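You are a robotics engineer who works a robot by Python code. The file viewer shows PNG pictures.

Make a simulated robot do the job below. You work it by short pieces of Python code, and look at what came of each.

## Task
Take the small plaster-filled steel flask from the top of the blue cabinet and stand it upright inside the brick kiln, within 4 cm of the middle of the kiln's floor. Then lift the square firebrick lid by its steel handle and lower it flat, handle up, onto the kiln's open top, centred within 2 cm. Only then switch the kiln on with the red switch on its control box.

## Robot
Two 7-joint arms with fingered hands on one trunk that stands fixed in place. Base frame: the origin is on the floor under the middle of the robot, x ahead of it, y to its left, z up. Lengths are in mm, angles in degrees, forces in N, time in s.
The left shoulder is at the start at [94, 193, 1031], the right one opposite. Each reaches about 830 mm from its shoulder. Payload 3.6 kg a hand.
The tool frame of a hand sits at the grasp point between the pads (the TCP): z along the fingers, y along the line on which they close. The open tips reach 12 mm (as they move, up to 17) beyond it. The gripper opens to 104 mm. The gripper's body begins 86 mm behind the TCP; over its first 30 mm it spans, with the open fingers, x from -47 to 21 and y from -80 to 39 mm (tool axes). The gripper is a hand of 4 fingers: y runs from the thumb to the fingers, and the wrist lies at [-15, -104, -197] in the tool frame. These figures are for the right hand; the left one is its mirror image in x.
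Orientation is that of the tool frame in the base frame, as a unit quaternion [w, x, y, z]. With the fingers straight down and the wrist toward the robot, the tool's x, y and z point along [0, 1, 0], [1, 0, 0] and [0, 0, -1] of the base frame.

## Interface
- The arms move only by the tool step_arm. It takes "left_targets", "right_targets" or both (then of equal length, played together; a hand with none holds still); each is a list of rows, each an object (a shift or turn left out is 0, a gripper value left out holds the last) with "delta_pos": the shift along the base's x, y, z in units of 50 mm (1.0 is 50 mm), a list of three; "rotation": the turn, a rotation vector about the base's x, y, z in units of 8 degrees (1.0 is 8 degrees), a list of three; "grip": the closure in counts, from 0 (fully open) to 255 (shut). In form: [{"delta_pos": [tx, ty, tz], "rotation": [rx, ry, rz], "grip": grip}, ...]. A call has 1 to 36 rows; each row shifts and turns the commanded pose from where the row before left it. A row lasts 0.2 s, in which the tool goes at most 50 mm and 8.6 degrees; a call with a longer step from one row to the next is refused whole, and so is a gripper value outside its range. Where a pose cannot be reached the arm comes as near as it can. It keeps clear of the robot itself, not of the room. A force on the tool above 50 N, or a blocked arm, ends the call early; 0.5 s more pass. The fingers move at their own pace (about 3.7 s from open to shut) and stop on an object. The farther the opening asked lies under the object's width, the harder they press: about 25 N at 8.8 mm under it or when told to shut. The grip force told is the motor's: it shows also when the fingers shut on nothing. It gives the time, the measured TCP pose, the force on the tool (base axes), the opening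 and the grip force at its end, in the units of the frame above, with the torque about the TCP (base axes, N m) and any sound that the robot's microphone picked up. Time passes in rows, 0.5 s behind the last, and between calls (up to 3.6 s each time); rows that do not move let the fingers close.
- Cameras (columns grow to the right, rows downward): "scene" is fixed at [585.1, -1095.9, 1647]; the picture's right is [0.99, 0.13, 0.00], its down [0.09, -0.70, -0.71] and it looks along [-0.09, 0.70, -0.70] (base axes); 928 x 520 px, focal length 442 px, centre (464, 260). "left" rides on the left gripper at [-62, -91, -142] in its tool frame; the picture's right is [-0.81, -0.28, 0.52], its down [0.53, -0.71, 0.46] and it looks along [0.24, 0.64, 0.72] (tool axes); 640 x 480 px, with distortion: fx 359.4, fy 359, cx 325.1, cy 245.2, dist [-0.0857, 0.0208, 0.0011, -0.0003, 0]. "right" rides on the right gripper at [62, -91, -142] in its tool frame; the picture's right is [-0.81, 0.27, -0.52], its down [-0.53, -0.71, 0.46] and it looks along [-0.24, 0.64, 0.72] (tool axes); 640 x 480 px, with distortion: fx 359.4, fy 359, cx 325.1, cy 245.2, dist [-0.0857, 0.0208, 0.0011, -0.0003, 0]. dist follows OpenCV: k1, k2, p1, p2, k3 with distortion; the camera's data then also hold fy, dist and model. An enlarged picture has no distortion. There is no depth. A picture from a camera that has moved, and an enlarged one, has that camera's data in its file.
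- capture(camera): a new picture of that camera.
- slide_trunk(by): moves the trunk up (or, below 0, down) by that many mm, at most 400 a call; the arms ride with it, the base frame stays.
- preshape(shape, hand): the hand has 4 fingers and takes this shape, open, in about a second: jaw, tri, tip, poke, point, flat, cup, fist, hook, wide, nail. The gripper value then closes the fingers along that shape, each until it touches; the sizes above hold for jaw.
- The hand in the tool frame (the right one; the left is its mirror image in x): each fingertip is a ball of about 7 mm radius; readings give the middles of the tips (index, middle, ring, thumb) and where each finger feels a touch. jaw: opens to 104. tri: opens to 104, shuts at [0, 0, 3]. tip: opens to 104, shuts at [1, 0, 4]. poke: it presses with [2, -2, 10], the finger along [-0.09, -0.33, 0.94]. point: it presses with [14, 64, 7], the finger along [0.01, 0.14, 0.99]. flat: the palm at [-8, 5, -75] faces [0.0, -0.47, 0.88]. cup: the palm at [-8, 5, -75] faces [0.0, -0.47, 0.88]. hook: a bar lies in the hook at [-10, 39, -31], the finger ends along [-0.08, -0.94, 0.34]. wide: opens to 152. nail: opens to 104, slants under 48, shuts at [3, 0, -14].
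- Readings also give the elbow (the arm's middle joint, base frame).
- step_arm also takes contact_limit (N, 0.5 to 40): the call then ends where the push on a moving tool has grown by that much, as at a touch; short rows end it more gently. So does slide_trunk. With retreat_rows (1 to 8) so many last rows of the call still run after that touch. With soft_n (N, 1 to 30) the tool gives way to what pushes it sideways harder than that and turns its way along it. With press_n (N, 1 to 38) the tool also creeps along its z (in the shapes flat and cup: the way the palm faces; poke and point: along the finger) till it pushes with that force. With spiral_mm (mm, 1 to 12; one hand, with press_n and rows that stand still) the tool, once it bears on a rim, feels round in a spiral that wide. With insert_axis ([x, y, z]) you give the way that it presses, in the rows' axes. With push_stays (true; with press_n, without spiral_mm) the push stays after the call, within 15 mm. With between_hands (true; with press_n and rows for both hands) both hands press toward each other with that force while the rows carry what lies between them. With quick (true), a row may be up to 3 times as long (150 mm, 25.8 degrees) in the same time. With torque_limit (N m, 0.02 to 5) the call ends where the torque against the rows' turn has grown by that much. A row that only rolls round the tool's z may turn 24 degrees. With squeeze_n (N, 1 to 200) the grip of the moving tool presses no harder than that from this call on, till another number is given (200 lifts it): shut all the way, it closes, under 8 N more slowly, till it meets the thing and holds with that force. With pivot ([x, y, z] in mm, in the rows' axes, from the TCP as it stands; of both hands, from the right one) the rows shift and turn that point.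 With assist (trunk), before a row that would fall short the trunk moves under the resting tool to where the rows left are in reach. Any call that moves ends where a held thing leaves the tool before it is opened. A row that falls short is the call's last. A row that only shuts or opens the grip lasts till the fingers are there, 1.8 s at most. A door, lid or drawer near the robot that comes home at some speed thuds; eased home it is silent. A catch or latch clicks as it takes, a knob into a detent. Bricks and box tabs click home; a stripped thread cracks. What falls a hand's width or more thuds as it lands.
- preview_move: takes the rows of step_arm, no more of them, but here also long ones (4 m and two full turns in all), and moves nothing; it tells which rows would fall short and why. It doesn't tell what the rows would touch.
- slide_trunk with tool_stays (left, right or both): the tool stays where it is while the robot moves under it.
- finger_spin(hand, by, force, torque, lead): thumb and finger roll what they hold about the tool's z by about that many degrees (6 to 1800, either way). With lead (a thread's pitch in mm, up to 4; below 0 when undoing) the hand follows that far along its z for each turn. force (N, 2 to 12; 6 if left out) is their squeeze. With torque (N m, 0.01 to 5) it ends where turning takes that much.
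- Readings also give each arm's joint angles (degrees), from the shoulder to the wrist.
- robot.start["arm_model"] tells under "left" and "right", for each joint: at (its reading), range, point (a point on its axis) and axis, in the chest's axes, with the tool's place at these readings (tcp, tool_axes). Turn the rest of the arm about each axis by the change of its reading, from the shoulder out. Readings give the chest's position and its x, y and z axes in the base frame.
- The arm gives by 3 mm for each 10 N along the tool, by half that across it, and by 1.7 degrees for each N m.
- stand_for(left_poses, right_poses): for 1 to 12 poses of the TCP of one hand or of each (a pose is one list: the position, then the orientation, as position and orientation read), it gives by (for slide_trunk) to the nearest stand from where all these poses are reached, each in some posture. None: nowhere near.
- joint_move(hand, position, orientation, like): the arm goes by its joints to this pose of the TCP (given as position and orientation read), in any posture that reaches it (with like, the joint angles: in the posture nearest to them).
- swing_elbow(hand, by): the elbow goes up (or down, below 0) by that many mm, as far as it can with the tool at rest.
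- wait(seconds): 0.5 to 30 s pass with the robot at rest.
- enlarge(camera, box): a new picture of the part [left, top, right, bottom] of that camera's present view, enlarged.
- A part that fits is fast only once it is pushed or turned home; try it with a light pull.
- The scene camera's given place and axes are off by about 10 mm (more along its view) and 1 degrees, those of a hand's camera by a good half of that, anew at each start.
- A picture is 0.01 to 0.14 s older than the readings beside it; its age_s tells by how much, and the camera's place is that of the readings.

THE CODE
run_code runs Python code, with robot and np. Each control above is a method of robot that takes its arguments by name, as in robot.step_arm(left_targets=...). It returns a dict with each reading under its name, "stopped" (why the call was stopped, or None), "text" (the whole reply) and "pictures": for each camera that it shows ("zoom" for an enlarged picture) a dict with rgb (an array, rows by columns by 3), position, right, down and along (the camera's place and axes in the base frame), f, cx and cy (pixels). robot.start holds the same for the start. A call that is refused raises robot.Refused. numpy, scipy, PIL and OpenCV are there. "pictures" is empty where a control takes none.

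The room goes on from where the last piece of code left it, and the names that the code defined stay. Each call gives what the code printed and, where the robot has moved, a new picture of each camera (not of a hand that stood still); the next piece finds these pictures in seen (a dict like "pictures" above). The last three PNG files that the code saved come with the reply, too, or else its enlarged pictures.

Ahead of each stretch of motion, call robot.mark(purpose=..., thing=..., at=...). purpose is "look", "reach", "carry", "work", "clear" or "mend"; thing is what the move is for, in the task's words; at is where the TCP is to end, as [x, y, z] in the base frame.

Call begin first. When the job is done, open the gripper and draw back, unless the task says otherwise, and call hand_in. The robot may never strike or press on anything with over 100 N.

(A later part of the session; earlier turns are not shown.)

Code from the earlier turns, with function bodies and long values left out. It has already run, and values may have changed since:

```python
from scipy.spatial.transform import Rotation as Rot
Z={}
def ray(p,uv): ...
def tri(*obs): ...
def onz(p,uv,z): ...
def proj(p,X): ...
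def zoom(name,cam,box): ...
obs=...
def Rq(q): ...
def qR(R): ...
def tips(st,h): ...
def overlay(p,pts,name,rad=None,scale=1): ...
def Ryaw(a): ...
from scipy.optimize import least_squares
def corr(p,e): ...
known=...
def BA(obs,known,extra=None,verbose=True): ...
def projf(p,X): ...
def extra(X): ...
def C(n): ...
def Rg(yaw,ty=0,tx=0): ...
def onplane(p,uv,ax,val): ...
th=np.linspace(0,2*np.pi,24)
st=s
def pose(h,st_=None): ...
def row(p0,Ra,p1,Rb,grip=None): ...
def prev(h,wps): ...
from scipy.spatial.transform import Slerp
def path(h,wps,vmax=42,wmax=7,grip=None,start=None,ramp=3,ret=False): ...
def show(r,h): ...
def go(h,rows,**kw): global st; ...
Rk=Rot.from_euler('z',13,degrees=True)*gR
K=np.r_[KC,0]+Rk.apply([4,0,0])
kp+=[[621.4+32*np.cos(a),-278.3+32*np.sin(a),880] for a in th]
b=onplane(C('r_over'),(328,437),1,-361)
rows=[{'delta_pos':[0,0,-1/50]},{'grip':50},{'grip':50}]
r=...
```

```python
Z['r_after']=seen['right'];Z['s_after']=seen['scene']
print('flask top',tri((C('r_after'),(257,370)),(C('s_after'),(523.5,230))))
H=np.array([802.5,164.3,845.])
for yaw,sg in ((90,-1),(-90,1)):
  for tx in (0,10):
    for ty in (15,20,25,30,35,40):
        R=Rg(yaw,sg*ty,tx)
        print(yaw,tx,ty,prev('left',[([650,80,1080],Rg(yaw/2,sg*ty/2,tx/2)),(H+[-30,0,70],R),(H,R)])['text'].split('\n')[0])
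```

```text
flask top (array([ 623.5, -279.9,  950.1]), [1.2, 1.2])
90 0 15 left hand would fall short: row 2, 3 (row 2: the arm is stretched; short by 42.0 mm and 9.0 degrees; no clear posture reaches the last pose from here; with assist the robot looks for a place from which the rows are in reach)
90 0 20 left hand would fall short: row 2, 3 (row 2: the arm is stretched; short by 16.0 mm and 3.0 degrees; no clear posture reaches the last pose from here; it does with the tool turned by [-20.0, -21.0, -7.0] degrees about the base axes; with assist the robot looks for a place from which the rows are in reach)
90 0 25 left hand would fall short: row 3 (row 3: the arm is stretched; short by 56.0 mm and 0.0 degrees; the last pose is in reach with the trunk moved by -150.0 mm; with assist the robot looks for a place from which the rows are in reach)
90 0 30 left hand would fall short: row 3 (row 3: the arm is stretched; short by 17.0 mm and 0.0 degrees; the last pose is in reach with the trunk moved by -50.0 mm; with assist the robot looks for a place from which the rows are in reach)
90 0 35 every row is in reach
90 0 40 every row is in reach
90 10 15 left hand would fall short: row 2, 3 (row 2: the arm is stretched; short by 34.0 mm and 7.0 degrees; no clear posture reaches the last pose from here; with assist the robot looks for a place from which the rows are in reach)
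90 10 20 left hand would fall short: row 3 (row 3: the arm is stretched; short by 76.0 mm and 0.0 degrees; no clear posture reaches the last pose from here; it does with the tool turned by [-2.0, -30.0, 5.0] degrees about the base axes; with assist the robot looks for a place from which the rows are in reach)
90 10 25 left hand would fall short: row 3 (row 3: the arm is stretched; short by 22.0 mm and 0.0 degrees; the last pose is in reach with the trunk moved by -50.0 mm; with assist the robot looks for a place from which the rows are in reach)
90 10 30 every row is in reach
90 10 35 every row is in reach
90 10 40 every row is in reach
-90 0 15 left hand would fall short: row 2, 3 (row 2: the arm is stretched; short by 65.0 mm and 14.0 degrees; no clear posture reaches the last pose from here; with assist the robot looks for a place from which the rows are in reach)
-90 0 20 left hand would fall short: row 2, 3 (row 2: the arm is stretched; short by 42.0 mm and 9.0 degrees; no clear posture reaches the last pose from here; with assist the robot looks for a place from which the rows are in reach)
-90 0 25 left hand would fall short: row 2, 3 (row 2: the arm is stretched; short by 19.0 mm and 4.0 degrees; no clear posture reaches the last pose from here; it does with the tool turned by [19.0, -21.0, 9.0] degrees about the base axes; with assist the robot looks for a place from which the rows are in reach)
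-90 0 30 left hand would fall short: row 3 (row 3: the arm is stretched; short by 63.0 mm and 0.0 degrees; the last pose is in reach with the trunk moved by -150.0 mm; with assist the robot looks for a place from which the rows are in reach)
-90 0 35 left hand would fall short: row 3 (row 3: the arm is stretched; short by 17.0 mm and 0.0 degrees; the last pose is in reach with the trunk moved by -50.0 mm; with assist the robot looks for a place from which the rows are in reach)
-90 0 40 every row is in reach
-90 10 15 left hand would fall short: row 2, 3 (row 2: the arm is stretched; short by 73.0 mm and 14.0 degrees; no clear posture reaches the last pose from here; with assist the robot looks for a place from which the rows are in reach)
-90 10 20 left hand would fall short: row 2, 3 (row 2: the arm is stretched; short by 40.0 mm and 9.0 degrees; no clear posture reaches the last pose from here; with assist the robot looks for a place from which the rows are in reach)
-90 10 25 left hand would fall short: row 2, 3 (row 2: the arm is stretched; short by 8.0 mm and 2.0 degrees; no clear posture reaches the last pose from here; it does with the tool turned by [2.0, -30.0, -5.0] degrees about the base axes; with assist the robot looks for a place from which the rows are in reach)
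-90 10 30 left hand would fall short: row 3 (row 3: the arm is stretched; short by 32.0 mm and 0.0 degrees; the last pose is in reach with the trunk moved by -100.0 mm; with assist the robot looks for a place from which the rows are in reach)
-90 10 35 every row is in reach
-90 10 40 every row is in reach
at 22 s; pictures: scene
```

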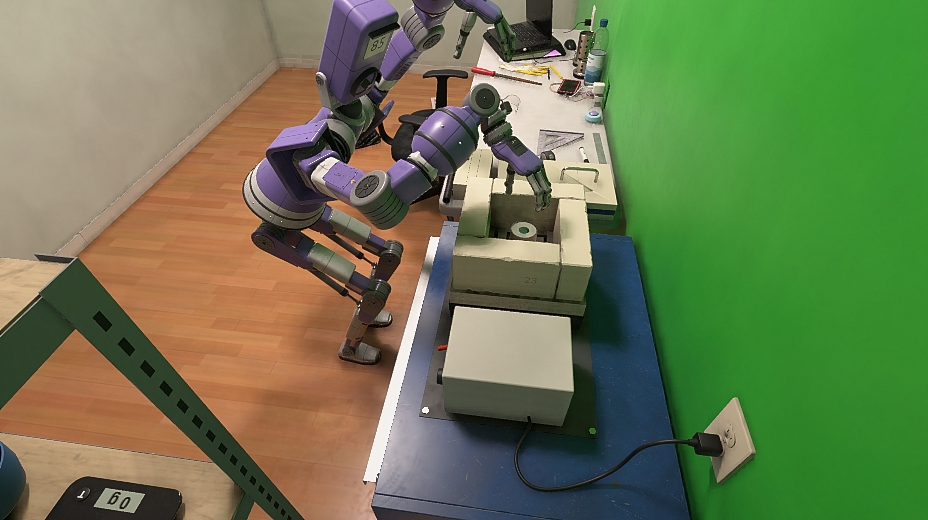

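```python
def Rz(a): return Rot.from_euler('z',a,degrees=True)
H=np.array([806,164.3,840.]);KT=np.array([621.4,-282,1092.])
for yaw,sg,dy in ((90,-1,-90),(-90,1,0)):
  for tx in (-5,0,5,10):
    for ty in (30,35,40,45):
        R=Rg(yaw,sg*ty,tx)
        print(yaw,tx,ty,prev('left',[([650,80,1080],Rg(yaw/2,sg*ty/2,tx/2)),(H+[-30,0,70],R),(H,R),(H+[-3,0,80],R),([710,110,1110],Rz(dy/4)*R),(KT+[0,0,28],Rz(dy)*R),(KT,Rz(dy)*R)])['text'].split('\n')[0])
```

```text
: the arm is stretched; short by 48.0 mm and 0.0 degrees; the last pose is in reach with the trunk moved by 100.0 mm; with assist the robot looks for a place from which the rows are in reach)
90 -5 35 left hand would fall short: row 3, 4, 6, 7 (row 3: the arm is stretched; short by 17.0 mm and 0.0 degrees; the last pose is in reach with the trunk moved by 100.0 mm; with assist the robot looks for a place from which the rows are in reach)
90 -5 40 left hand would fall short: row 6, 7 (row 6: the arm would meet the other arm; short by 57.0 mm and 10.0 degrees; the last pose is in reach with the trunk moved by 100.0 mm; with assist the robot looks for a place from which the rows are in reach)
90 -5 45 left hand would fall short: row 6, 7 (row 6: the arm would meet the other arm; short by 50.0 mm and 9.0 degrees; the last pose is in reach with the trunk moved by 100.0 mm; with assist the robot looks for a place from which the rows are in reach)
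90 0 30 left hand would fall short: row 3, 4, 6, 7 (row 3: the arm is stretched; short by 26.0 mm and 0.0 degrees; the last pose is in reach with the trunk moved by 100.0 mm; with assist the robot looks for a place from which the rows are in reach)
90 0 35 left hand would fall short: row 6, 7 (row 6: the arm would meet the other arm; short by 30.0 mm and 5.0 degrees; the last pose is in reach with the trunk moved by 100.0 mm; with assist the robot looks for a place from which the rows are in reach)
90 0 40 left hand would fall short: row 6, 7 (row 6: the arm would meet the other arm; short by 24.0 mm and 4.0 degrees; the last pose is in reach with the trunk moved by 100.0 mm; with assist the robot looks for a place from which the rows are in reach)
90 0 45 left hand would fall short: row 6, 7 (row 6: the arm would meet the other arm; short by 27.0 mm and 4.0 degrees; the last pose is in reach with the trunk moved by 100.0 mm; with assist the robot looks for a place from which the rows are in reach)
90 5 30 left hand would fall short: row 3, 4, 6, 7 (row 3: the arm is stretched; short by 7.0 mm and 0.0 degrees; no clear posture reaches the last pose from here; with assist the robot looks for a place from which the rows are in reach)
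90 5 35 left hand would fall short: row 6, 7 (row 6: joint 2 at its end (1 is at the shoulder); short by 19.0 mm and 3.0 degrees; the last pose is in reach with the trunk moved by 100.0 mm; with assist the robot looks for a place from which the rows are in reach)
90 5 40 left hand would fall short: row 7 (row 7: the arm would meet the other arm; short by 23.0 mm and 0.0 degrees; the last pose is in reach with the trunk moved by 100.0 mm; with assist the robot looks for a place from which the rows are in reach)
90 5 45 left hand would fall short: row 6, 7 (row 6: the arm would meet the other arm; short by 21.0 mm and 4.0 degrees; the last pose is in reach with the trunk moved by -100.0 mm; with assist the robot looks for a place from which the rows are in reach)
90 10 30 left hand would fall short: row 6, 7 (row 6: joint 2 at its end (1 is at the shoulder); short by 68.0 mm and 12.0 degrees; no clear posture reaches the last pose from here; with assist the robot looks for a place from which the rows are in reach)
90 10 35 left hand would fall short: row 6, 7 (row 6: joint 2 at its end (1 is at the shoulder); short by 40.0 mm and 7.0 degrees; no clear posture reaches the last pose from here; with assist the robot looks for a place from which the rows are in reach)
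90 10 40 left hand would fall short: row 6, 7 (row 6: joint 2 at its end (1 is at the shoulder); short by 19.0 mm and 3.0 degrees; the last pose is in reach with the trunk moved by 100.0 mm; with assist the robot looks for a place from which the rows are in reach)
90 10 45 left hand would fall short: row 7 (row 7: the arm would meet the other arm; short by 28.0 mm and 0.0 degrees; the last pose is in reach with the trunk moved by 100.0 mm; with assist the robot looks for a place from which the rows are in reach)
-90 -5 30 left hand would fall short: row 2, 3, 4, 5, 6, 7 (row 2: the arm is stretched; short by 8.0 mm and 2.0 degrees; no clear posture reaches the last pose from here; with assist the robot looks for a place from which the rows are in reach)
-90 -5 35 left hand would fall short: row 3, 4, 5, 6, 7 (row 3: the arm is stretched; short by 47.0 mm and 0.0 degrees; the last pose is in reach with the trunk moved by 100.0 mm; with assist the robot looks for a place from which the rows are in reach)
-90 -5 40 left hand would fall short: row 3, 4, 6, 7 (row 3: the arm is stretched; short by 14.0 mm and 0.0 degrees; the last pose is in reach with the trunk moved by 100.0 mm; with assist the robot looks for a place from which the rows are in reach)
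-90 -5 45 left hand would fall short: row 6, 7 (row 6: the arm would meet the other arm; short by 67.0 mm and 0.0 degrees; the last pose is in reach with the trunk moved by 100.0 mm; with assist the robot looks for a place from which the rows are in reach)
-90 0 30 left hand would fall short: row 3, 4, 5, 6, 7 (row 3: the arm is stretched; short by 73.0 mm and 0.0 degrees; no clear posture reaches the last pose from here; with assist the robot looks for a place from which the rows are in reach)
-90 0 35 left hand would fall short: row 3, 4, 6, 7 (row 3: the arm is stretched; short by 27.0 mm and 0.0 degrees; the last pose is in reach with the trunk moved by 200.0 mm; with assist the robot looks for a place from which the rows are in reach)
-90 0 40 left hand would fall short: row 6, 7 (row 6: the arm would meet the other arm; short by 68.0 mm and 0.0 degrees; the last pose is in reach with the trunk moved by 100.0 mm; with assist the robot looks for a place from which the rows are in reach)
-90 0 45 left hand would fall short: row 6, 7 (row 6: the arm would meet the other arm; short by 74.0 mm and 0.0 degrees; the last pose is in reach with the trunk moved by 100.0 mm; with assist the robot looks for a place from which the rows are in reach)
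-90 5 30 left hand would fall short: row 3, 4, 5, 6, 7 (row 3: the arm is stretched; short by 55.0 mm and 0.0 degrees; no clear posture reaches the last pose from here; with assist the robot looks for a place from which the rows are in reach)
-90 5 35 left hand would fall short: row 3, 4, 6, 7 (row 3: the arm is stretched; short by 10.0 mm and 0.0 degrees; no clear posture reaches the last pose from here; with assist the robot looks for a place from which the rows are in reach)
-90 5 40 left hand would fall short: row 6, 7 (row 6: the arm would meet the other arm; short by 75.0 mm and 0.0 degrees; no clear posture reaches the last pose from here; with assist the robot looks for a place from which the rows are in reach)
-90 5 45 left hand would fall short: row 6, 7 (row 6: the arm would meet the other arm; short by 81.0 mm and 0.0 degrees; the last pose is in reach with the trunk moved by 100.0 mm; with assist the robot looks for a place from which the rows are in reach)
-90 10 30 left hand would fall short: row 3, 4, 5, 6, 7 (row 3: the arm is stretched; short by 38.0 mm and 0.0 degrees; no clear posture reaches the last pose from here; with assist the robot looks for a place from which the rows are in reach)
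-90 10 35 left hand would fall short: row 6, 7 (row 6: joint 2 at its end (1 is at the shoulder); short by 89.0 mm and 0.0 degrees; no clear posture reaches the last pose from here; with assist the robot looks for a place from which the rows are in reach)
-90 10 40 left hand would fall short: row 6, 7 (row 6: the arm would meet the other arm; short by 82.0 mm and 0.0 degrees; no clear posture reaches the last pose from here; with assist the robot looks for a place from which the rows are in reach)
-90 10 45 left hand would fall short: row 6, 7 (row 6: the arm would meet the other arm; short by 89.0 mm and 0.0 degrees; no clear posture reaches the last pose from here; with assist the robot looks for a place from which the rows are in reach)
at 22 s; pictures: scene
```

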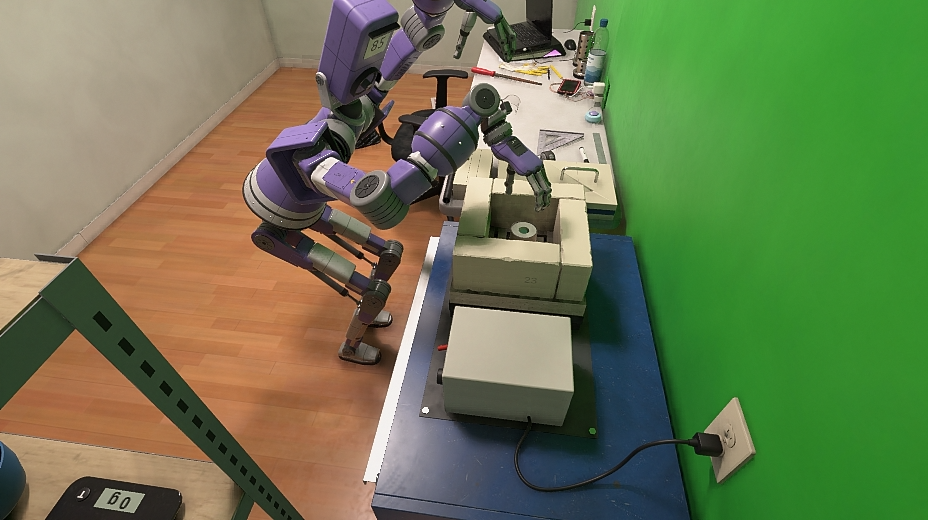

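```python
for n,uv in (('ON',(332,220)),('OFF',(274,247)),('lamp',(352,197)),('nut',(325,266)),('corner',(195,243))):
    print(n,onplane(C('r_box'),uv,0,493))
for z in (815,825,835,845,855):
    print(z,onz(C('s_sw'),(389,186),z),onz(C('s_sw'),(446,177),z),onz(C('s_sw'),(384,365),z))
print(tri((C('s_sw'),(389,186)),(C('r_box'),(310,335))))
```

```text
ON [ 493.  -528.1  837.7]
OFF [ 493.  -528.1  807.1]
lamp [ 493.  -523.4  854.1]
nut [ 493.  -543.7  812.8]
corner [ 493.  -512.9  784.5]
815 [ 458.9 -549.2  815. ] [ 477.6 -543.   815. ] [ 469.  -617.1  815. ]
825 [ 460.4 -555.7  825. ] [ 479.  -549.7  825. ] [ 470.5 -622.9  825. ]
835 [ 462.  -562.3  835. ] [ 480.3 -556.3  835. ] [ 471.9 -628.6  835. ]
845 [ 463.5 -568.9  845. ] [ 481.6 -563.   845. ] [ 473.3 -634.4  845. ]
855 [ 465.1 -575.4  855. ] [ 482.9 -569.6  855. ] [ 474.8 -640.1  855. ]
(array([ 463.7, -545.5,  814.8]), [5.8, 5.8])
at 22 s; pictures: none, as the robot has not moved
```

```python
def Rsw(phi,pitch,yaw):
    Rh=Rot.from_matrix(np.array([[0,0,1],[0,-1,0],[1,0,0]]).T)
    return Rz(yaw)*Rot.from_euler('y',pitch,degrees=True)*Rh*Rot.from_euler('z',phi,degrees=True)
TIP=np.array([14,63,0.])
p,R=pose('right')
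for phi,pitch,yaw in ((60,30,0),(70,25,0),(60,30,-20),(60,30,-40),(45,35,-20),(45,35,-50),(180,30,-90),(180,30,-60),(200,30,-60)):
    Rs=Rsw(phi,pitch,yaw);T=lambda t:np.array(t,float)-Rs.apply(TIP)
    Rm=Slerp([0,1],Rot.concatenate([R,Rs]))(0.5)
    print(phi,pitch,yaw,round(np.degrees((Rs*R.inv()).magnitude())),(T([462,-549,796])+Rs.apply([-15,-104,-197])).round(),prev('right',[([460,-440,1050],Rm),(T([400,-549,870]),Rs),(T([462,-549,796]),Rs),(T([460,-549,835]),Rs)])['text'].split('\n')[0])
def prev2(wl,wr):
    out={}
    for h,w in (('left',wl),('right',wr)):
        p,R=pose(h);rows=[]
        for p1,R1 in w: rows.append(row(p,R,p1,R1));p,R=np.array(p1,float),R1
        out[h]=rows
    n=max(map(len,out.values()))
    return robot.preview_move(**{h+'_targets':v+[{}]*(n-len(v)) for h,v in out.items()})['text'].split('\n')[0]
Rs=Rsw(60,30,-20);Rm=Slerp([0,1],Rot.concatenate([R,Rs]))(0.5)
wr=[([460,-440,1050],Rm),(T([400,-549,870]),Rs)]
for tx in (-3,0,3):
    for ty in (35,38,42,46):
        R=Rg(90,-ty,tx)
        print(tx,ty,prev2([([650,80,1080],Rg(45,-ty/2,tx/2)),(H+[-30,0,70],R),(H,R),(H+[-3,0,80],R),([710,110,1110],Rz(-22)*R),(KT+[0,0,25],Rz(-90)*R),(KT,Rz(-90)*R)],wr))
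```

```text
60 30 0 125 [ 356. -440. 1007.] every row is in reach
70 25 0 135 [ 346. -465. 1012.] every row is in reach
60 30 -20 141 [ 400. -411. 1007.] every row is in reach
60 30 -40 157 [ 451. -398. 1007.] right hand would fall short: row 1, 2 (row 1: joint 1, 6 at its end (1 is at the shoulder); short by 20.0 mm and 7.0 degrees; another posture of the arm reaches the last pose; with assist the robot looks for a place from which the rows are in reach)
45 35 -20 127 [ 410. -383.  989.] every row is in reach
45 35 -50 152 [ 500. -379.  989.] right hand would fall short: row 1, 2 (row 1: joint 1, 6 at its end (1 is at the shoulder); short by 52.0 mm and 17.0 degrees; another posture of the arm reaches the last pose; with assist the robot looks for a place from which the rows are in reach)
180 30 -90 67 [ 295. -393.  920.] right hand would fall short: row 3, 4 (row 3: joint 4, 5, 7 at its end (1 is at the shoulder); short by 97.0 mm and 0.0 degrees; another posture of the arm reaches the last pose; with assist the robot looks for a place from which the rows are in reach)
180 30 -60 83 [ 239. -497.  920.] right hand would fall short: row 3, 4 (row 3: joint 5, 7 at its end (1 is at the shoulder); short by 74.0 mm and 1.0 degrees; another posture of the arm reaches the last pose; with assist the robot looks for a place from which the rows are in reach)
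200 30 -60 70 [ 225. -472.  869.] right hand would fall short: row 2, 3, 4 (row 2: joint 5, 7 at its end (1 is at the shoulder); short by 17.0 mm and 2.0 degrees; another posture of the arm reaches the last pose; with assist the robot looks for a place from which the rows are in reach)
-3 35 left hand would fall short: row 3 (row 3: the arm is stretched; short by 9.0 mm and 0.0 degrees; the last pose is in reach with the trunk moved by 100.0 mm; with assist the robot looks for a place from which the rows are in reach)
-3 38 every row is in reach
-3 42 every row is in reach
-3 46 every row is in reach
0 35 every row is in reach
0 38 every row is in reach
0 42 every row is in reach
0 46 every row is in reach
3 35 left hand would fall short: row 6 (row 6: joint 2 at its end (1 is at the shoulder); short by 7.0 mm and 1.0 degrees; the last pose is in reach with the trunk moved by 100.0 mm; with assist the robot looks for a place from which the rows are in reach)
3 38 every row is in reach
3 42 every row is in reach
3 46 every row is in reach
at 22 s; pictures: scene
```

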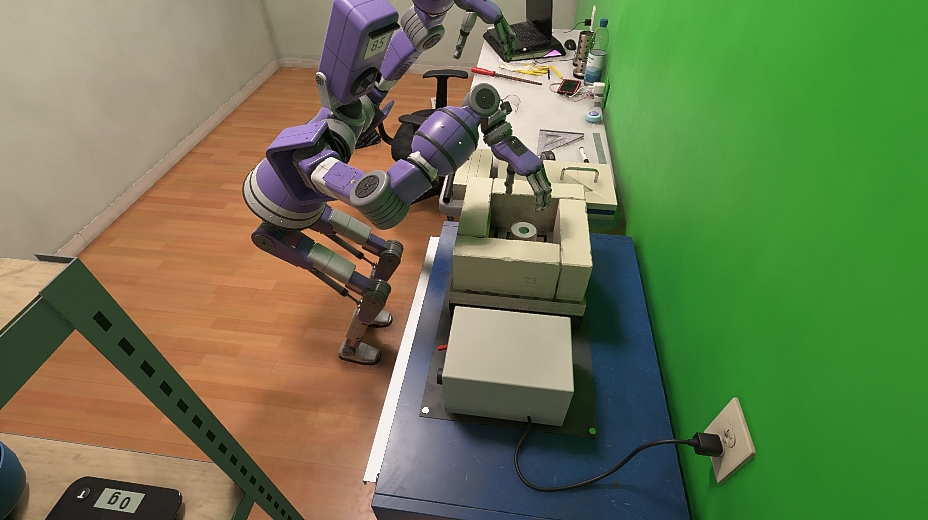

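```python
BOX={'kiln':([468,-432,780],[775,-125,991]),'box':([492,-680,780],[733,-506,921]),'cab':([360,-860,0],[952,-70,784]),'lever':([457,-556,805],[493,-541,835]),'knob':([468,-640,805],[493,-600,845]),'wall':([955,-2000,0],[1200,2000,2500]),'bricks':([380,40,700],[670,300,860])}
def handpts(h):
    g=[[x,y,z] for x in (-47,-12,24) for y in (-68,0,74) for z in (-129,-60,11)]+[[62+a,-91+b,-142+c] for a in(-18,18) for b in(-18,18) for c in(-18,18)]+[[-15+a,-104+b,-197+c] for a in(-35,35) for b in(-35,35) for c in(-35,35)]
    g=np.array(g,float)
    if h=='left': g[:,0]*=-1
    return g
def clear(pp,rr,g,boxes=None):
    W=np.vstack([pp[i]+rr[i].apply(g) for i in range(len(pp))])
    return {k:round(float(np.linalg.norm(np.maximum(0,np.maximum(np.array(a)-W,W-np.array(b))),axis=1).min())) for k,(a,b) in (boxes or BOX).items()}
p,R=pose('right')
Rs=Rsw(68,20,8);Wt=np.array([392,-556,850])-Rs.apply(TIP)
sl=Slerp([0,1],Rot.concatenate([R,Rs]))
rows,pp,rr=path('right',[([530,-400,1075],sl(.3)),([420,-515,1040],sl(.68)),(Wt,Rs)],wmax=8,ret=True)
print(len(rows),Wt,clear(pp,rr,handpts('right')))
pv=robot.preview_move(right_targets=rows+[row(Wt,Rs,Wt+[70,7,-54],Rs),row(Wt,Rs,Wt+[0,0,40],Rs)]);print(pv['text'])
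cl=clear(pp,rr,handpts('right'))
if pv['text'].startswith('every') and min(cl.values())>20:
    robot.mark(purpose='clear',thing='steel flask',at=[float(a) for a in Wt])
    r=go('right',rows)
```

```text
20 [ 404.91652519 -517.24441106  899.96166233] {'kiln': 34, 'box': 68, 'cab': 31, 'lever': 57, 'knob': 72, 'wall': 258, 'bricks': 306}
every row is in reach
right fingertips at the last pose, as now bent (base frame): [[467.0, -537.0, 844.0], [463.0, -521.0, 838.0], [454.0, -507.0, 834.0], [491.0, -490.0, 929.0]]
time: 26.1
left_position: [493.1, -49.4, 1261.8]
left_orientation: [0.002, 0.707, 0.707, -0.002]
left_ft_force: [0.0, -0.1, -0.1]
left_ft_torque: [0.0, -0.01, 0.01]
left_finger_gap: 103.8
left_finger_force: 0.0
left_shape: jaw
left_fingertips: [[-5.3, 58.6, 2.0], [10.5, 58.1, 3.5], [28.1, 60.0, 0.2], [0.2, -58.3, 2.4]]
left_joint angles: [169.8, -1.9, -62.5, 51.2, 77.5, -115.1, 52.0]
left_elbow: [310.3, 154.9, 1252.8]
right_position: [404.7, -518.1, 900.1]
right_orientation: [-0.351, 0.712, -0.41, 0.45]
right_ft_force: [0.9, 0.4, 0.0]
right_ft_torque: [0.03, 0.0, 0.05]
right_finger_gap: 85.8
right_finger_force: 0.1
right_shape: jaw
right_fingertips: [[5.6, 49.2, 3.8], [-10.9, 48.4, 3.6], [-28.1, 49.0, -0.2], [-0.5, -49.2, 3.1]]
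right_joint angles: [135.8, 121.1, -90.4, 124.6, -101.3, 64.1, -16.5]
right_elbow: [-38.0, -478.1, 1010.2]
right joints allow a turn about the tool's z of: [240.0, -60.0]
trunk travel left (down, up): [-259.0, 277.0]
chest position: [78.3, 0.2, 1042.9]
chest axes: [[0.8058, 0.0, -0.5922], [0.0, 1.0, 0.0], [0.5922, 0.0, 0.8058]]
at 26 s; pictures: scene, right
```

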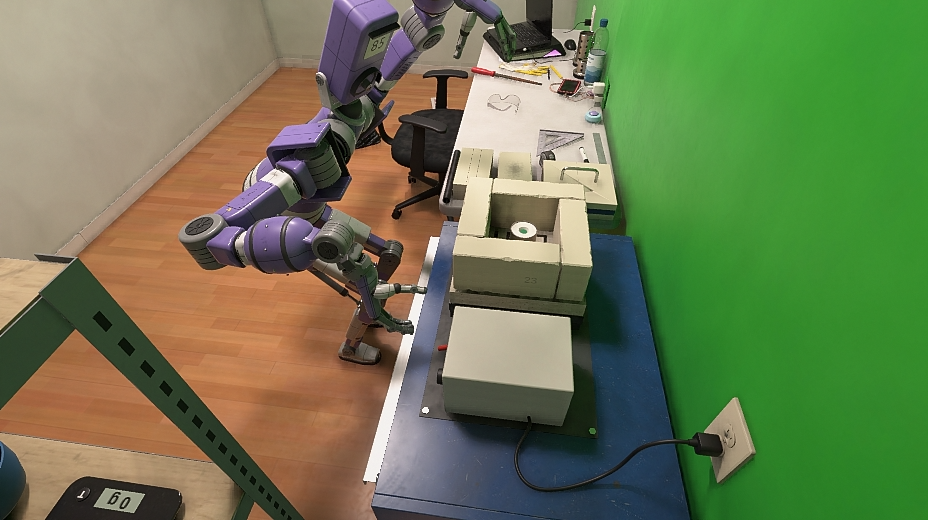

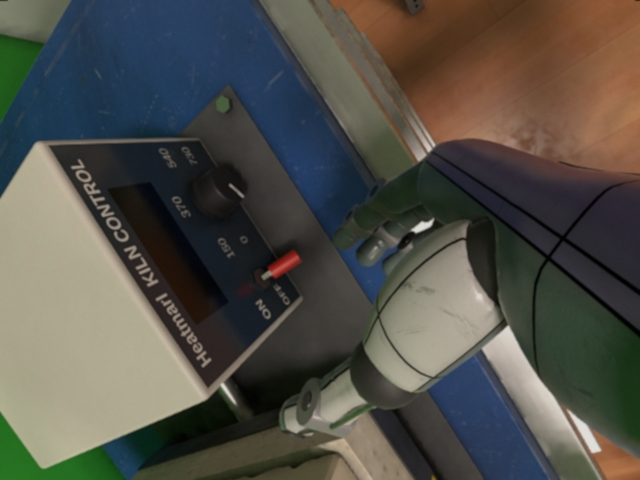

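```python
Z['r_wait']=seen['right'];zoom('r_sw','right',[225,225,325,325])
RL=Rg(90,-38,1);H=np.array([811,164.3,838.]);preH=H+[-32,0,62]
p,R=pose('left');sl=Slerp([0,1],Rot.concatenate([R,RL]))
rows,pp,rr=path('left',[([660,105,1075],sl(.62)),(preH,RL)],grip=120,ret=True)
cl=clear(pp,rr,handpts('left'));print(len(rows),cl)
w=[(preH,RL),(H,RL),(H+[-3,0,80],RL),(np.array([710,110,1110.]),Rz(-22)*RL),(KT+[0,0,25],Rz(-90)*RL),(KT,Rz(-90)*RL)]
pv=robot.preview_move(left_targets=rows+[row(*w[i],*w[i+1]) for i in range(5)]);print(pv['text'])
if pv['text'].startswith('every') and min(cl.values())>20:
    robot.mark(purpose='reach',thing='firebrick lid',at=[float(a) for a in H])
    r=go('left',rows)
```

```text
17 {'kiln': 153, 'box': 540, 'cab': 184, 'lever': 610, 'knob': 663, 'wall': 150, 'bricks': 62}
every row is in reach
left fingertips at the last pose, as now bent (base frame): [[679.0, -289.0, 1093.0], [680.0, -276.0, 1082.0], [681.0, -260.0, 1074.0], [562.0, -282.0, 1091.0]]
time: 29.9
left_position: [778.4, 165.3, 899.1]
left_orientation: [0.325, 0.004, 0.946, -0.006]
left_ft_force: [-0.2, -0.2, 0.1]
left_ft_torque: [0.0, -0.03, -0.02]
left_finger_gap: 54.8
left_finger_force: 0.1
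left_shape: jaw
left_fingertips: [[-5.9, 35.3, 4.3], [11.7, 34.9, 4.6], [27.0, 35.2, 0.1], [-0.3, -35.6, 3.3]]
left_joint angles: [126.1, 11.5, -85.5, 51.8, 36.5, -92.2, 140.2]
left_elbow: [406.1, 227.1, 1030.8]
right_position: [404.7, -518.5, 899.9]
right_orientation: [-0.351, 0.711, -0.41, 0.451]
right_ft_force: [0.1, 0.3, 0.1]
right_ft_torque: [-0.02, 0.01, 0.0]
right_finger_gap: 85.8
right_finger_force: 0.2
right_shape: jaw
right_fingertips: [[5.6, 49.2, 3.8], [-10.9, 48.4, 3.6], [-28.1, 49.0, -0.2], [-0.5, -49.2, 3.1]]
right_joint angles: [135.8, 121.1, -90.2, 124.5, -101.2, 64.2, -16.6]
right_elbow: [-41.0, -474.3, 1006.2]
left joints allow a turn about the tool's z of: [190.0, -20.0]
trunk travel left (down, up): [-259.0, 277.0]
chest position: [78.3, 1.0, 1042.0]
chest axes: [[0.8053, 0.0001, -0.5928], [0.0, 1.0, 0.0001], [0.5928, -0.0001, 0.8053]]
at 30 s; pictures: scene, left, 437_zoom.png
```

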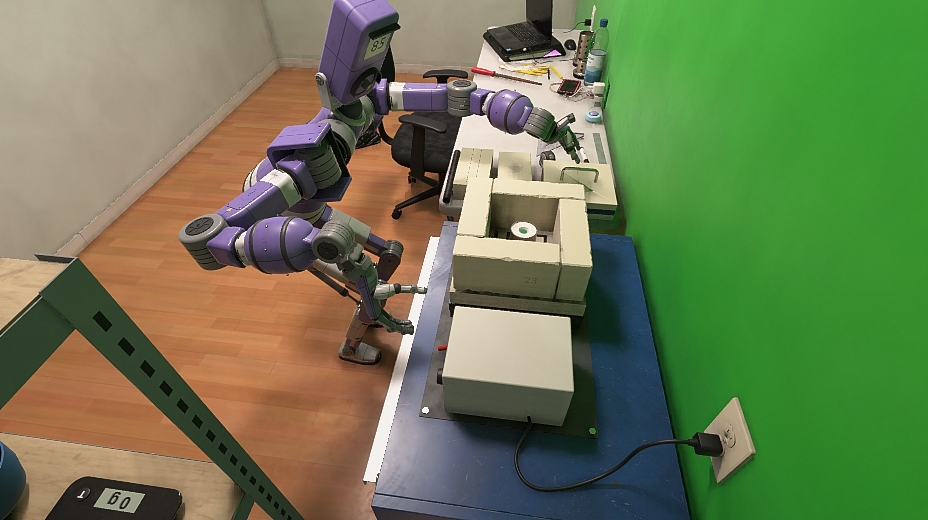

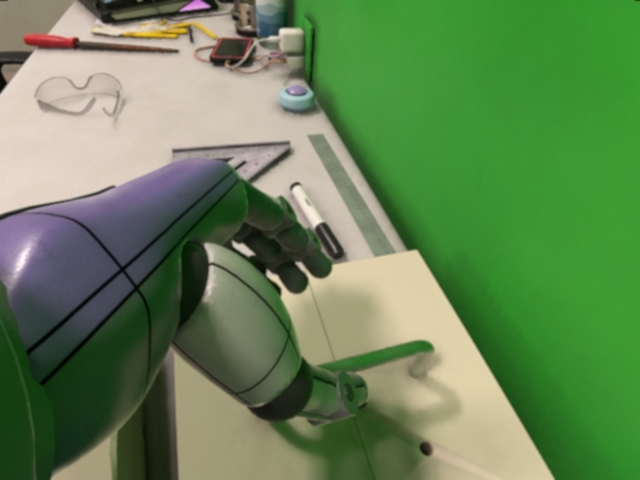

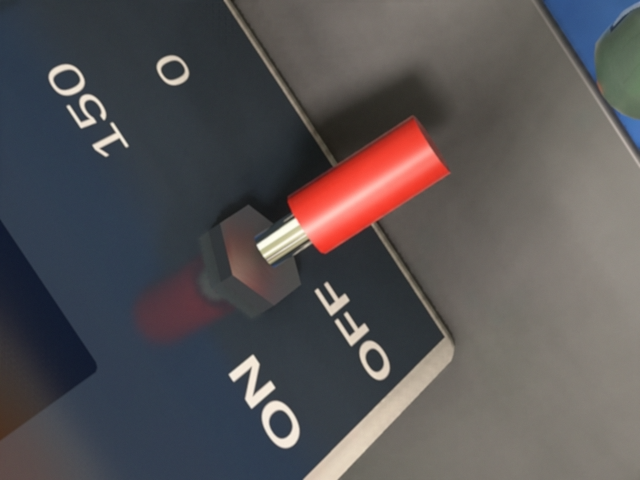

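```python
Z['l_pre']=seen['left'];zoom('l_h','left',[290,230,490,470]);zoom('s_h','scene',[540,125,630,205])
hp=[[x,164.3,849] for x in (770,790,802.5,820,835)]+[[858.2,164.4,802.5],[842.8,113.7,802.9],[917,279,802.5]]
overlay(C('l_h'),hp+list(tips(st,'left')),'a.png',6);overlay(C('s_h'),hp+list(tips(st,'left')),'b.png',6)
```

```text
at 30 s; pictures: a.png, b.png
```

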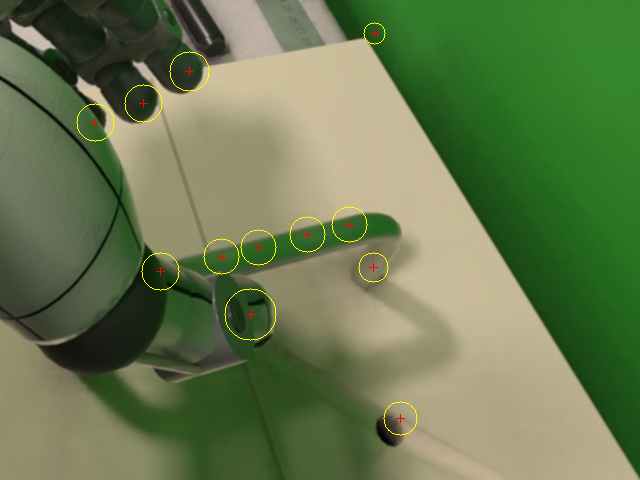

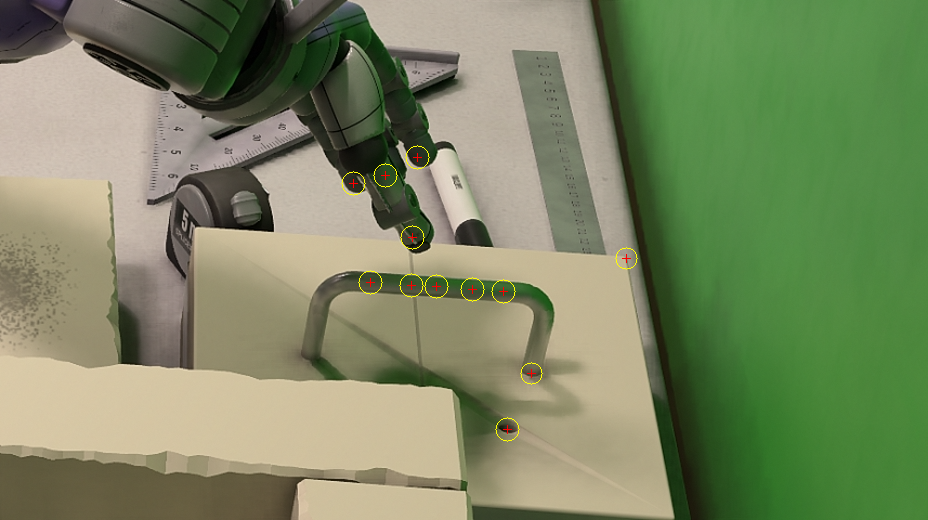

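```python
obs['hole'].append(('l_h',(390,430)));obs['h_foot1'].append(('l_h',(368,275)))
obs['l_xmax_ymax']=[('l_h',(368,37)),('s_lid',(646,180))]
obs['flask_top'].append(('r_flask2',(354,200)))
obs['i_xmax_ymax'].append(('r_after',(128,226)))
obs['sw_tip']=[('r_sw',(433,145)),('s_sw',(389,186))]
obs['bolt2']=[('r_wait',(223.5,104)),('s_flask',(335.5,287))]
t2=tips(st,'left')
known+=[('l_h',(181,68),t2[0]),('l_h',(133,99),t2[1]),('s_h',(418,238),t2[3]),('s_h',(421,157),t2[0])]
E,X=BA(obs,known,extra)
yb=(X['h_foot0'][1]+X['h_foot1'][1])/2
print(onplane(C('s_h'),(436,286),1,yb),onplane(C('l_h'),(307,241),1,yb))
```

```text
[[ 0.14 -0.37  0.04  3.56  3.27  2.76]
 [-0.11  0.27 -0.15 -2.82  0.32  2.91]
 [-0.01 -0.74  0.44 -0.43 -4.69 -0.81]] cost 16.41462774498187
k_xmin_ymin [ 474.7 -424.8  989.9] [1.1, 0.3]
k_xmax_ymin [ 766.3 -424.5  989.2] [0.8, 0.6, 0.4]
k_xmax_ymax [ 764.7 -132.7  989.1] [0.5, 0.4, 0.2]
k_xmin_ymax [ 473.4 -133.6  989.7] [1.1, 0.7, 0.2]
i_xmin_ymax [ 538.8 -194.8  988.6] [1.4, 4.0, 0.9]
i_xmax_ymax [ 702.7 -197.7  988.7] [0.5, 0.3, 0.9, 0.2]
i_xmax_ymin [ 699.7 -362.9  988. ] [0.9, 0.8, 0.1]
i_xmin_ymin [ 536.9 -359.5  989. ] [2.3, 0.5]
l_xmin_ymax [686.6 274.6 804. ] [1.8, 0.1]
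l_xmax_ymin [912.   48.1 803.6] [1.4, 0.3, 0.1]
l_xmin_ymin [685.   46.5 803.9] [0.2, 0.2]
h_foot0 [743.9 161.3 803.7] [1.6, 0.5, 0.2]
h_foot1 [855.  161.  803.7] [0.5, 0.6, 1.4, 0.4]
hole [838.  110.7 804.4] [1.6, 1.2, 1.0, 0.4]
flask_top [ 483.4 -783.2  854. ] [0.7, 2.2, 0.4]
bolt [ 452.  -111.5  788.2] [1.0, 0.7]
l_xmax_ymax [912.5 274.8 803.8] [0.1, 1.5]
sw_tip [ 454.7 -547.3  811.9] [0.5, 3.4]
bolt2 [ 449.4 -683.1  789.2] [0.2, 2.4]
[799.5 161.2 850.5] [819.2 161.2 850.3]
at 30 s; pictures: none, as the robot has not moved
```

```python
H=np.array([808.5,161.2,839.5]);KC=np.array([619.8,-278.9])
robot.mark(purpose='reach',thing='firebrick lid',at=[float(a) for a in H])
rows=path('left',[(H,RL)],vmax=22,ramp=2,start=(preH,RL))
rows+=[{'grip':255},{'grip':255}]
r=go('left',rows)
zoom('l_g','left',[230,230,430,450]);zoom('s_g','scene',[540,135,630,205])
```

```text
time: 34.2
left_position: [809.9, 160.3, 837.2]
left_orientation: [0.324, 0.004, 0.946, -0.008]
left_ft_force: [2.7, -2.3, -0.2]
left_mean force: [0.76, -0.51, -0.01]
left_ft_torque: [0.05, 0.0, 0.1]
left_finger_gap: 0.0
left_finger_force: 24.9
left_shape: jaw
left_fingertips: [[-5.3, 4.4, 3.9], [11.2, 0.0, 0.5], [27.6, 0.0, 0.9], [0.5, -4.8, 1.0]]
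left_touch: [[-5.6, 1.2, -3.3], -, -, [-1.4, -4.8, -5.7]]
left_joint angles: [120.9, 0.7, -85.6, 28.5, 33.4, -78.6, 136.8]
left_elbow: [406.1, 167.2, 1004.8]
right_position: [405.1, -518.5, 899.7]
right_orientation: [-0.351, 0.711, -0.41, 0.45]
right_ft_force: [0.0, 0.5, -0.6]
right_mean force: [-0.11, -0.15, -0.13]
right_ft_torque: [0.01, 0.02, -0.02]
right_finger_gap: 85.8
right_finger_force: 0.1
right_shape: jaw
right_fingertips: [[5.6, 49.2, 3.8], [-10.9, 48.4, 3.6], [-28.1, 49.0, -0.2], [-0.5, -49.2, 3.1]]
right_joint angles: [135.8, 121.1, -90.2, 124.5, -101.2, 64.1, -16.6]
right_elbow: [-41.0, -474.3, 1006.2]
left joints allow a turn about the tool's z of: [170.0, 0.0]
trunk travel left (down, up): [-259.0, 277.0]
chest position: [78.8, 1.0, 1041.9]
chest axes: [[0.805, 0.0001, -0.5933], [0.0, 1.0, 0.0001], [0.5933, -0.0001, 0.805]]
at 34 s; pictures: scene, left, 444_zoom.png, 445_zoom.png
```

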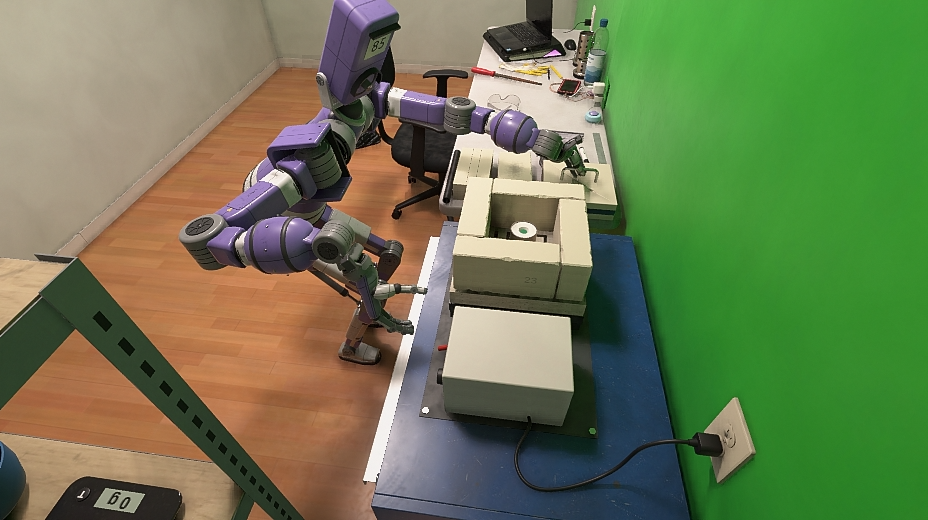

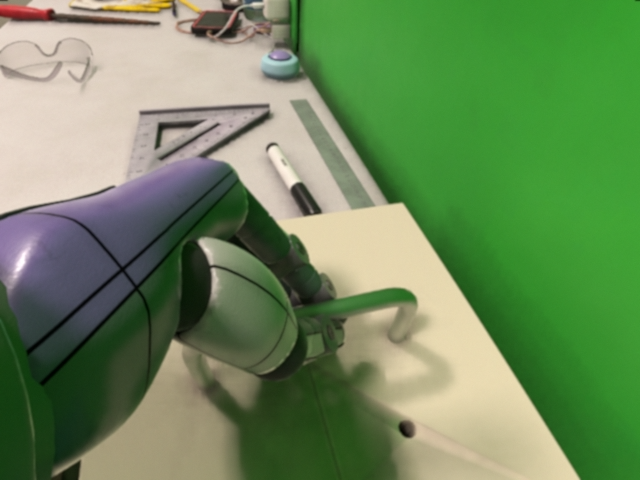

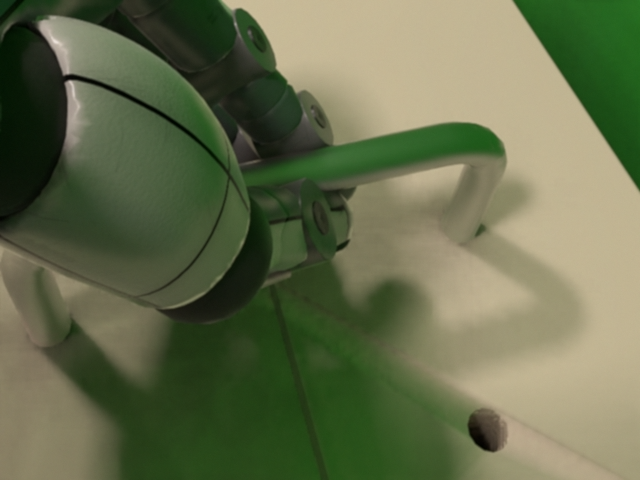

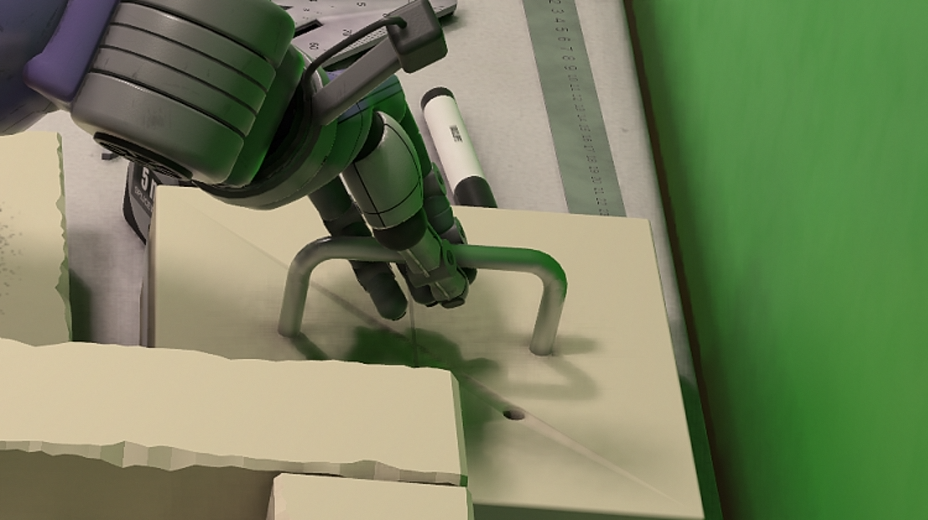

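```python
Z['l_gfull']=seen['left'];gpL,gRL=pose('left')
robot.mark(purpose='carry',thing='firebrick lid',at=[620,-288,1092])
r=go('left',[{'delta_pos':[0,0,d/50]} for d in (2,3,3,3,4,5,5,5)])
zoom('l_g2','left',[230,230,430,450]);zoom('s_g2','scene',[520,130,640,230])
```

```text
time: 36.9
left_position: [808.7, 163.1, 869.4]
left_orientation: [0.325, 0.004, 0.946, -0.007]
left_ft_force: [-0.2, 0.4, -17.9]
left_ft_torque: [0.02, -0.07, -0.01]
left_finger_gap: 0.0
left_finger_force: 24.8
left_shape: jaw
left_fingertips: [[-7.3, 3.7, 4.5], [11.4, -1.2, 0.9], [27.1, -2.4, -1.6], [1.9, -4.4, 2.6]]
left_touch: [[-7.0, 3.0, -5.4], -, [30.1, 12.5, -28.1], [0.5, -4.1, -5.0]]
left_joint angles: [123.6, 2.3, -84.0, 31.8, 33.6, -82.1, 135.2]
left_elbow: [406.7, 173.1, 1014.6]
right_position: [405.7, -517.2, 899.7]
right_orientation: [-0.351, 0.711, -0.41, 0.45]
right_ft_force: [-0.2, 0.7, -0.6]
right_ft_torque: [-0.03, -0.01, -0.01]
right_finger_gap: 85.8
right_finger_force: 0.0
right_shape: jaw
right_fingertips: [[5.6, 49.2, 3.8], [-10.9, 48.4, 3.6], [-28.1, 49.0, -0.2], [-0.5, -49.2, 3.1]]
right_joint angles: [135.8, 121.1, -90.2, 124.5, -101.2, 64.1, -16.6]
right_elbow: [-41.0, -474.3, 1006.2]
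left joints allow a turn about the tool's z of: [170.0, 0.0]
trunk travel left (down, up): [-259.0, 277.0]
chest position: [80.1, -0.6, 1042.1]
chest axes: [[0.8044, -0.0002, -0.594], [0.0, 1.0, -0.0003], [0.594, 0.0002, 0.8044]]
at 37 s; pictures: scene, left, 448_zoom.png, 449_zoom.png
```

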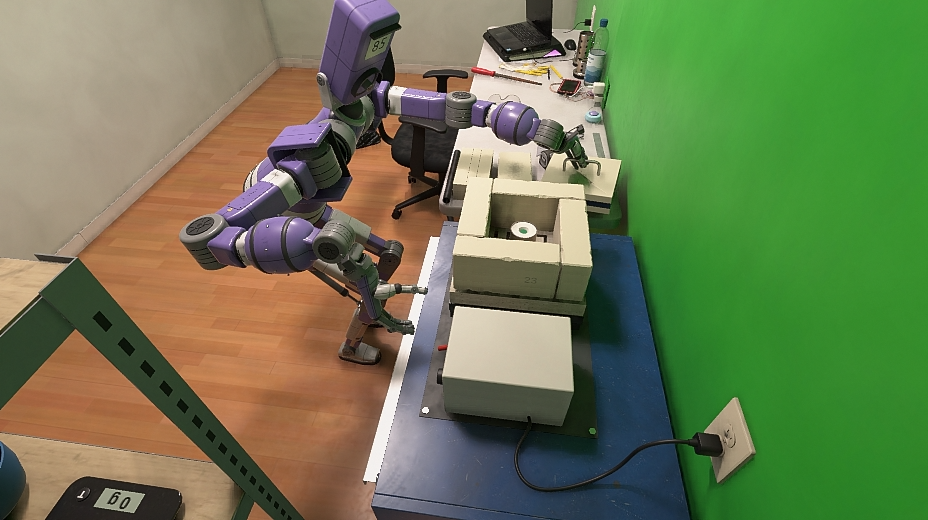

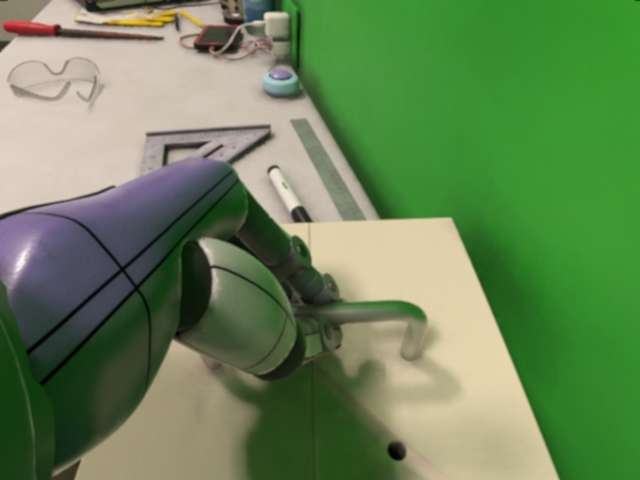

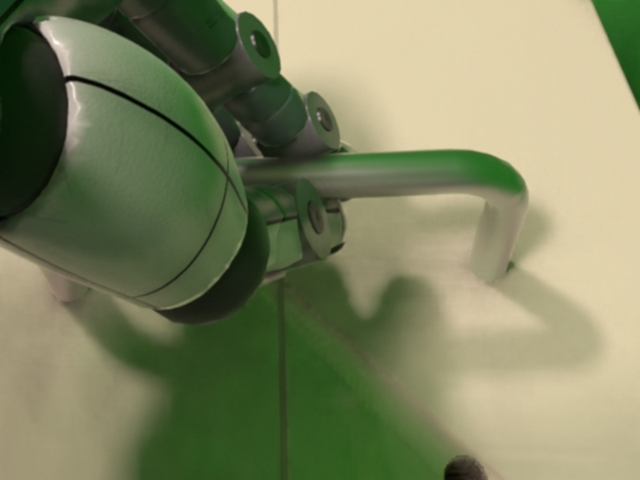

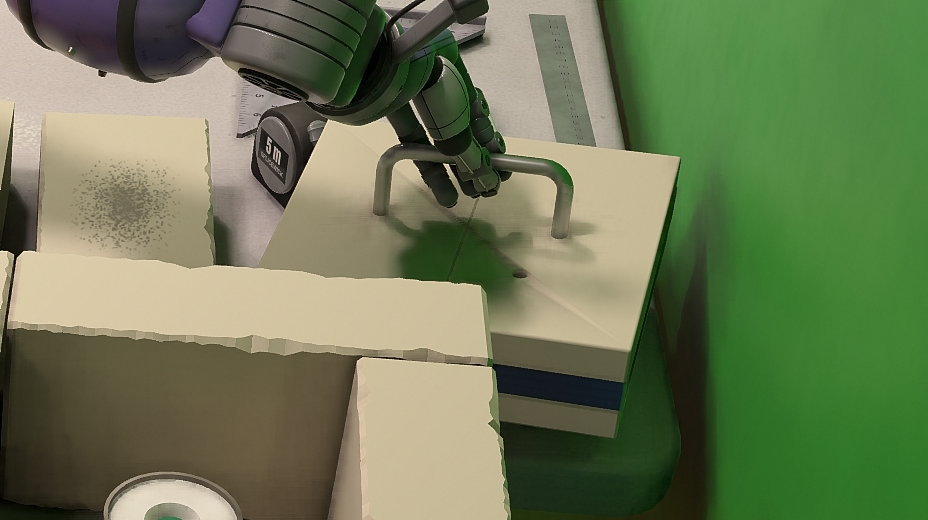

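```python
Z['l_lift']=seen['left']
LM={'pp':[113.5,113.5,0],'pm':[113.5,-113.5,0],'mp':[-113.5,113.5,0],'mm':[-113.5,-113.5,0],'pmb':[113.5,-113.5,-64],'ppb':[113.5,113.5,-64],'mmb':[-113.5,-113.5,-64],'mpb':[-113.5,113.5,-64],'f0':[-55.5,0,0],'f1':[55.5,0,0],'hole':[39,-50.3,0]}
def lidfit(ob,x0):
    def f(v):
        R=Rot.from_euler('xyz',v[3:],degrees=True)
        return np.concatenate([(projf(C(n),v[:3]+R.apply(LM[k]))-uv)/Z[n]['f']/(0.001 if n[0]=='s' else 0.003) for n,k,uv in ob])
    o=least_squares(f,x0);print('lid',o.x.round(1),'res',np.abs(o.fun).max().round(1));return o.x[:3],Rot.from_euler('xyz',o.x[3:],degrees=True)
lp,lR=lidfit([('s_g2','pp',(680,157)),('s_g2','pm',(632,351)),('s_g2','pmb',(615,438)),('s_g2','f0',(381,212)),('s_g2','f1',(560,235)),('s_g2','hole',(520,274)),('l_lift','pp',(452,218)),('l_lift','hole',(397,451)),('l_lift','f1',(410,355))],[800,161,834,0,0,-15])
print({k:(lp+lR.apply(v)).round() for k,v in LM.items()})
p,R=pose('left');relp=R.inv().apply(lp-p);relR=R.inv()*lR
def hand_for(lp2,yawd):
    R2=Rz(yawd)*R;return np.array(lp2)-R2.apply(relp),R2
yw=lR.as_euler('xyz',degrees=True)[2]
for yf in (-90,-95,-100):
    d=yf-yw;k1=hand_for([*KC,1080],d);k2=hand_for([*KC,1050],d)
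    print(yf,d,k2[0],prev('left',[(p+[-8,0,70],R),([710,110,1115],Rz(d/4)*R),k1,k2])['text'].split('\n')[0])
```

```text
lid [802.3 161.1 835.5  -1.3  -4.5 -13.7] res 1.2
{'pp': array([939., 244., 842.]), 'pm': array([885.,  24., 847.]), 'mp': array([719., 298., 824.]), 'mm': array([665.,  78., 829.]), 'pmb': array([890.,  22., 783.]), 'ppb': array([944., 242., 778.]), 'mmb': array([670.,  75., 765.]), 'mpb': array([724., 296., 760.]), 'f0': array([749., 174., 831.]), 'f1': array([856., 148., 840.]), 'hole': array([828., 103., 840.])}
-90 -76.27316245014352 [ 623.23293288 -284.69232283 1083.92002008] every row is in reach
-95 -81.27316245014352 [ 622.71503534 -284.96948111 1083.92002008] every row is in reach
-100 -86.27316245014352 [ 622.17495261 -285.20044698 1083.92002008] every row is in reach
at 37 s; pictures: scene
```

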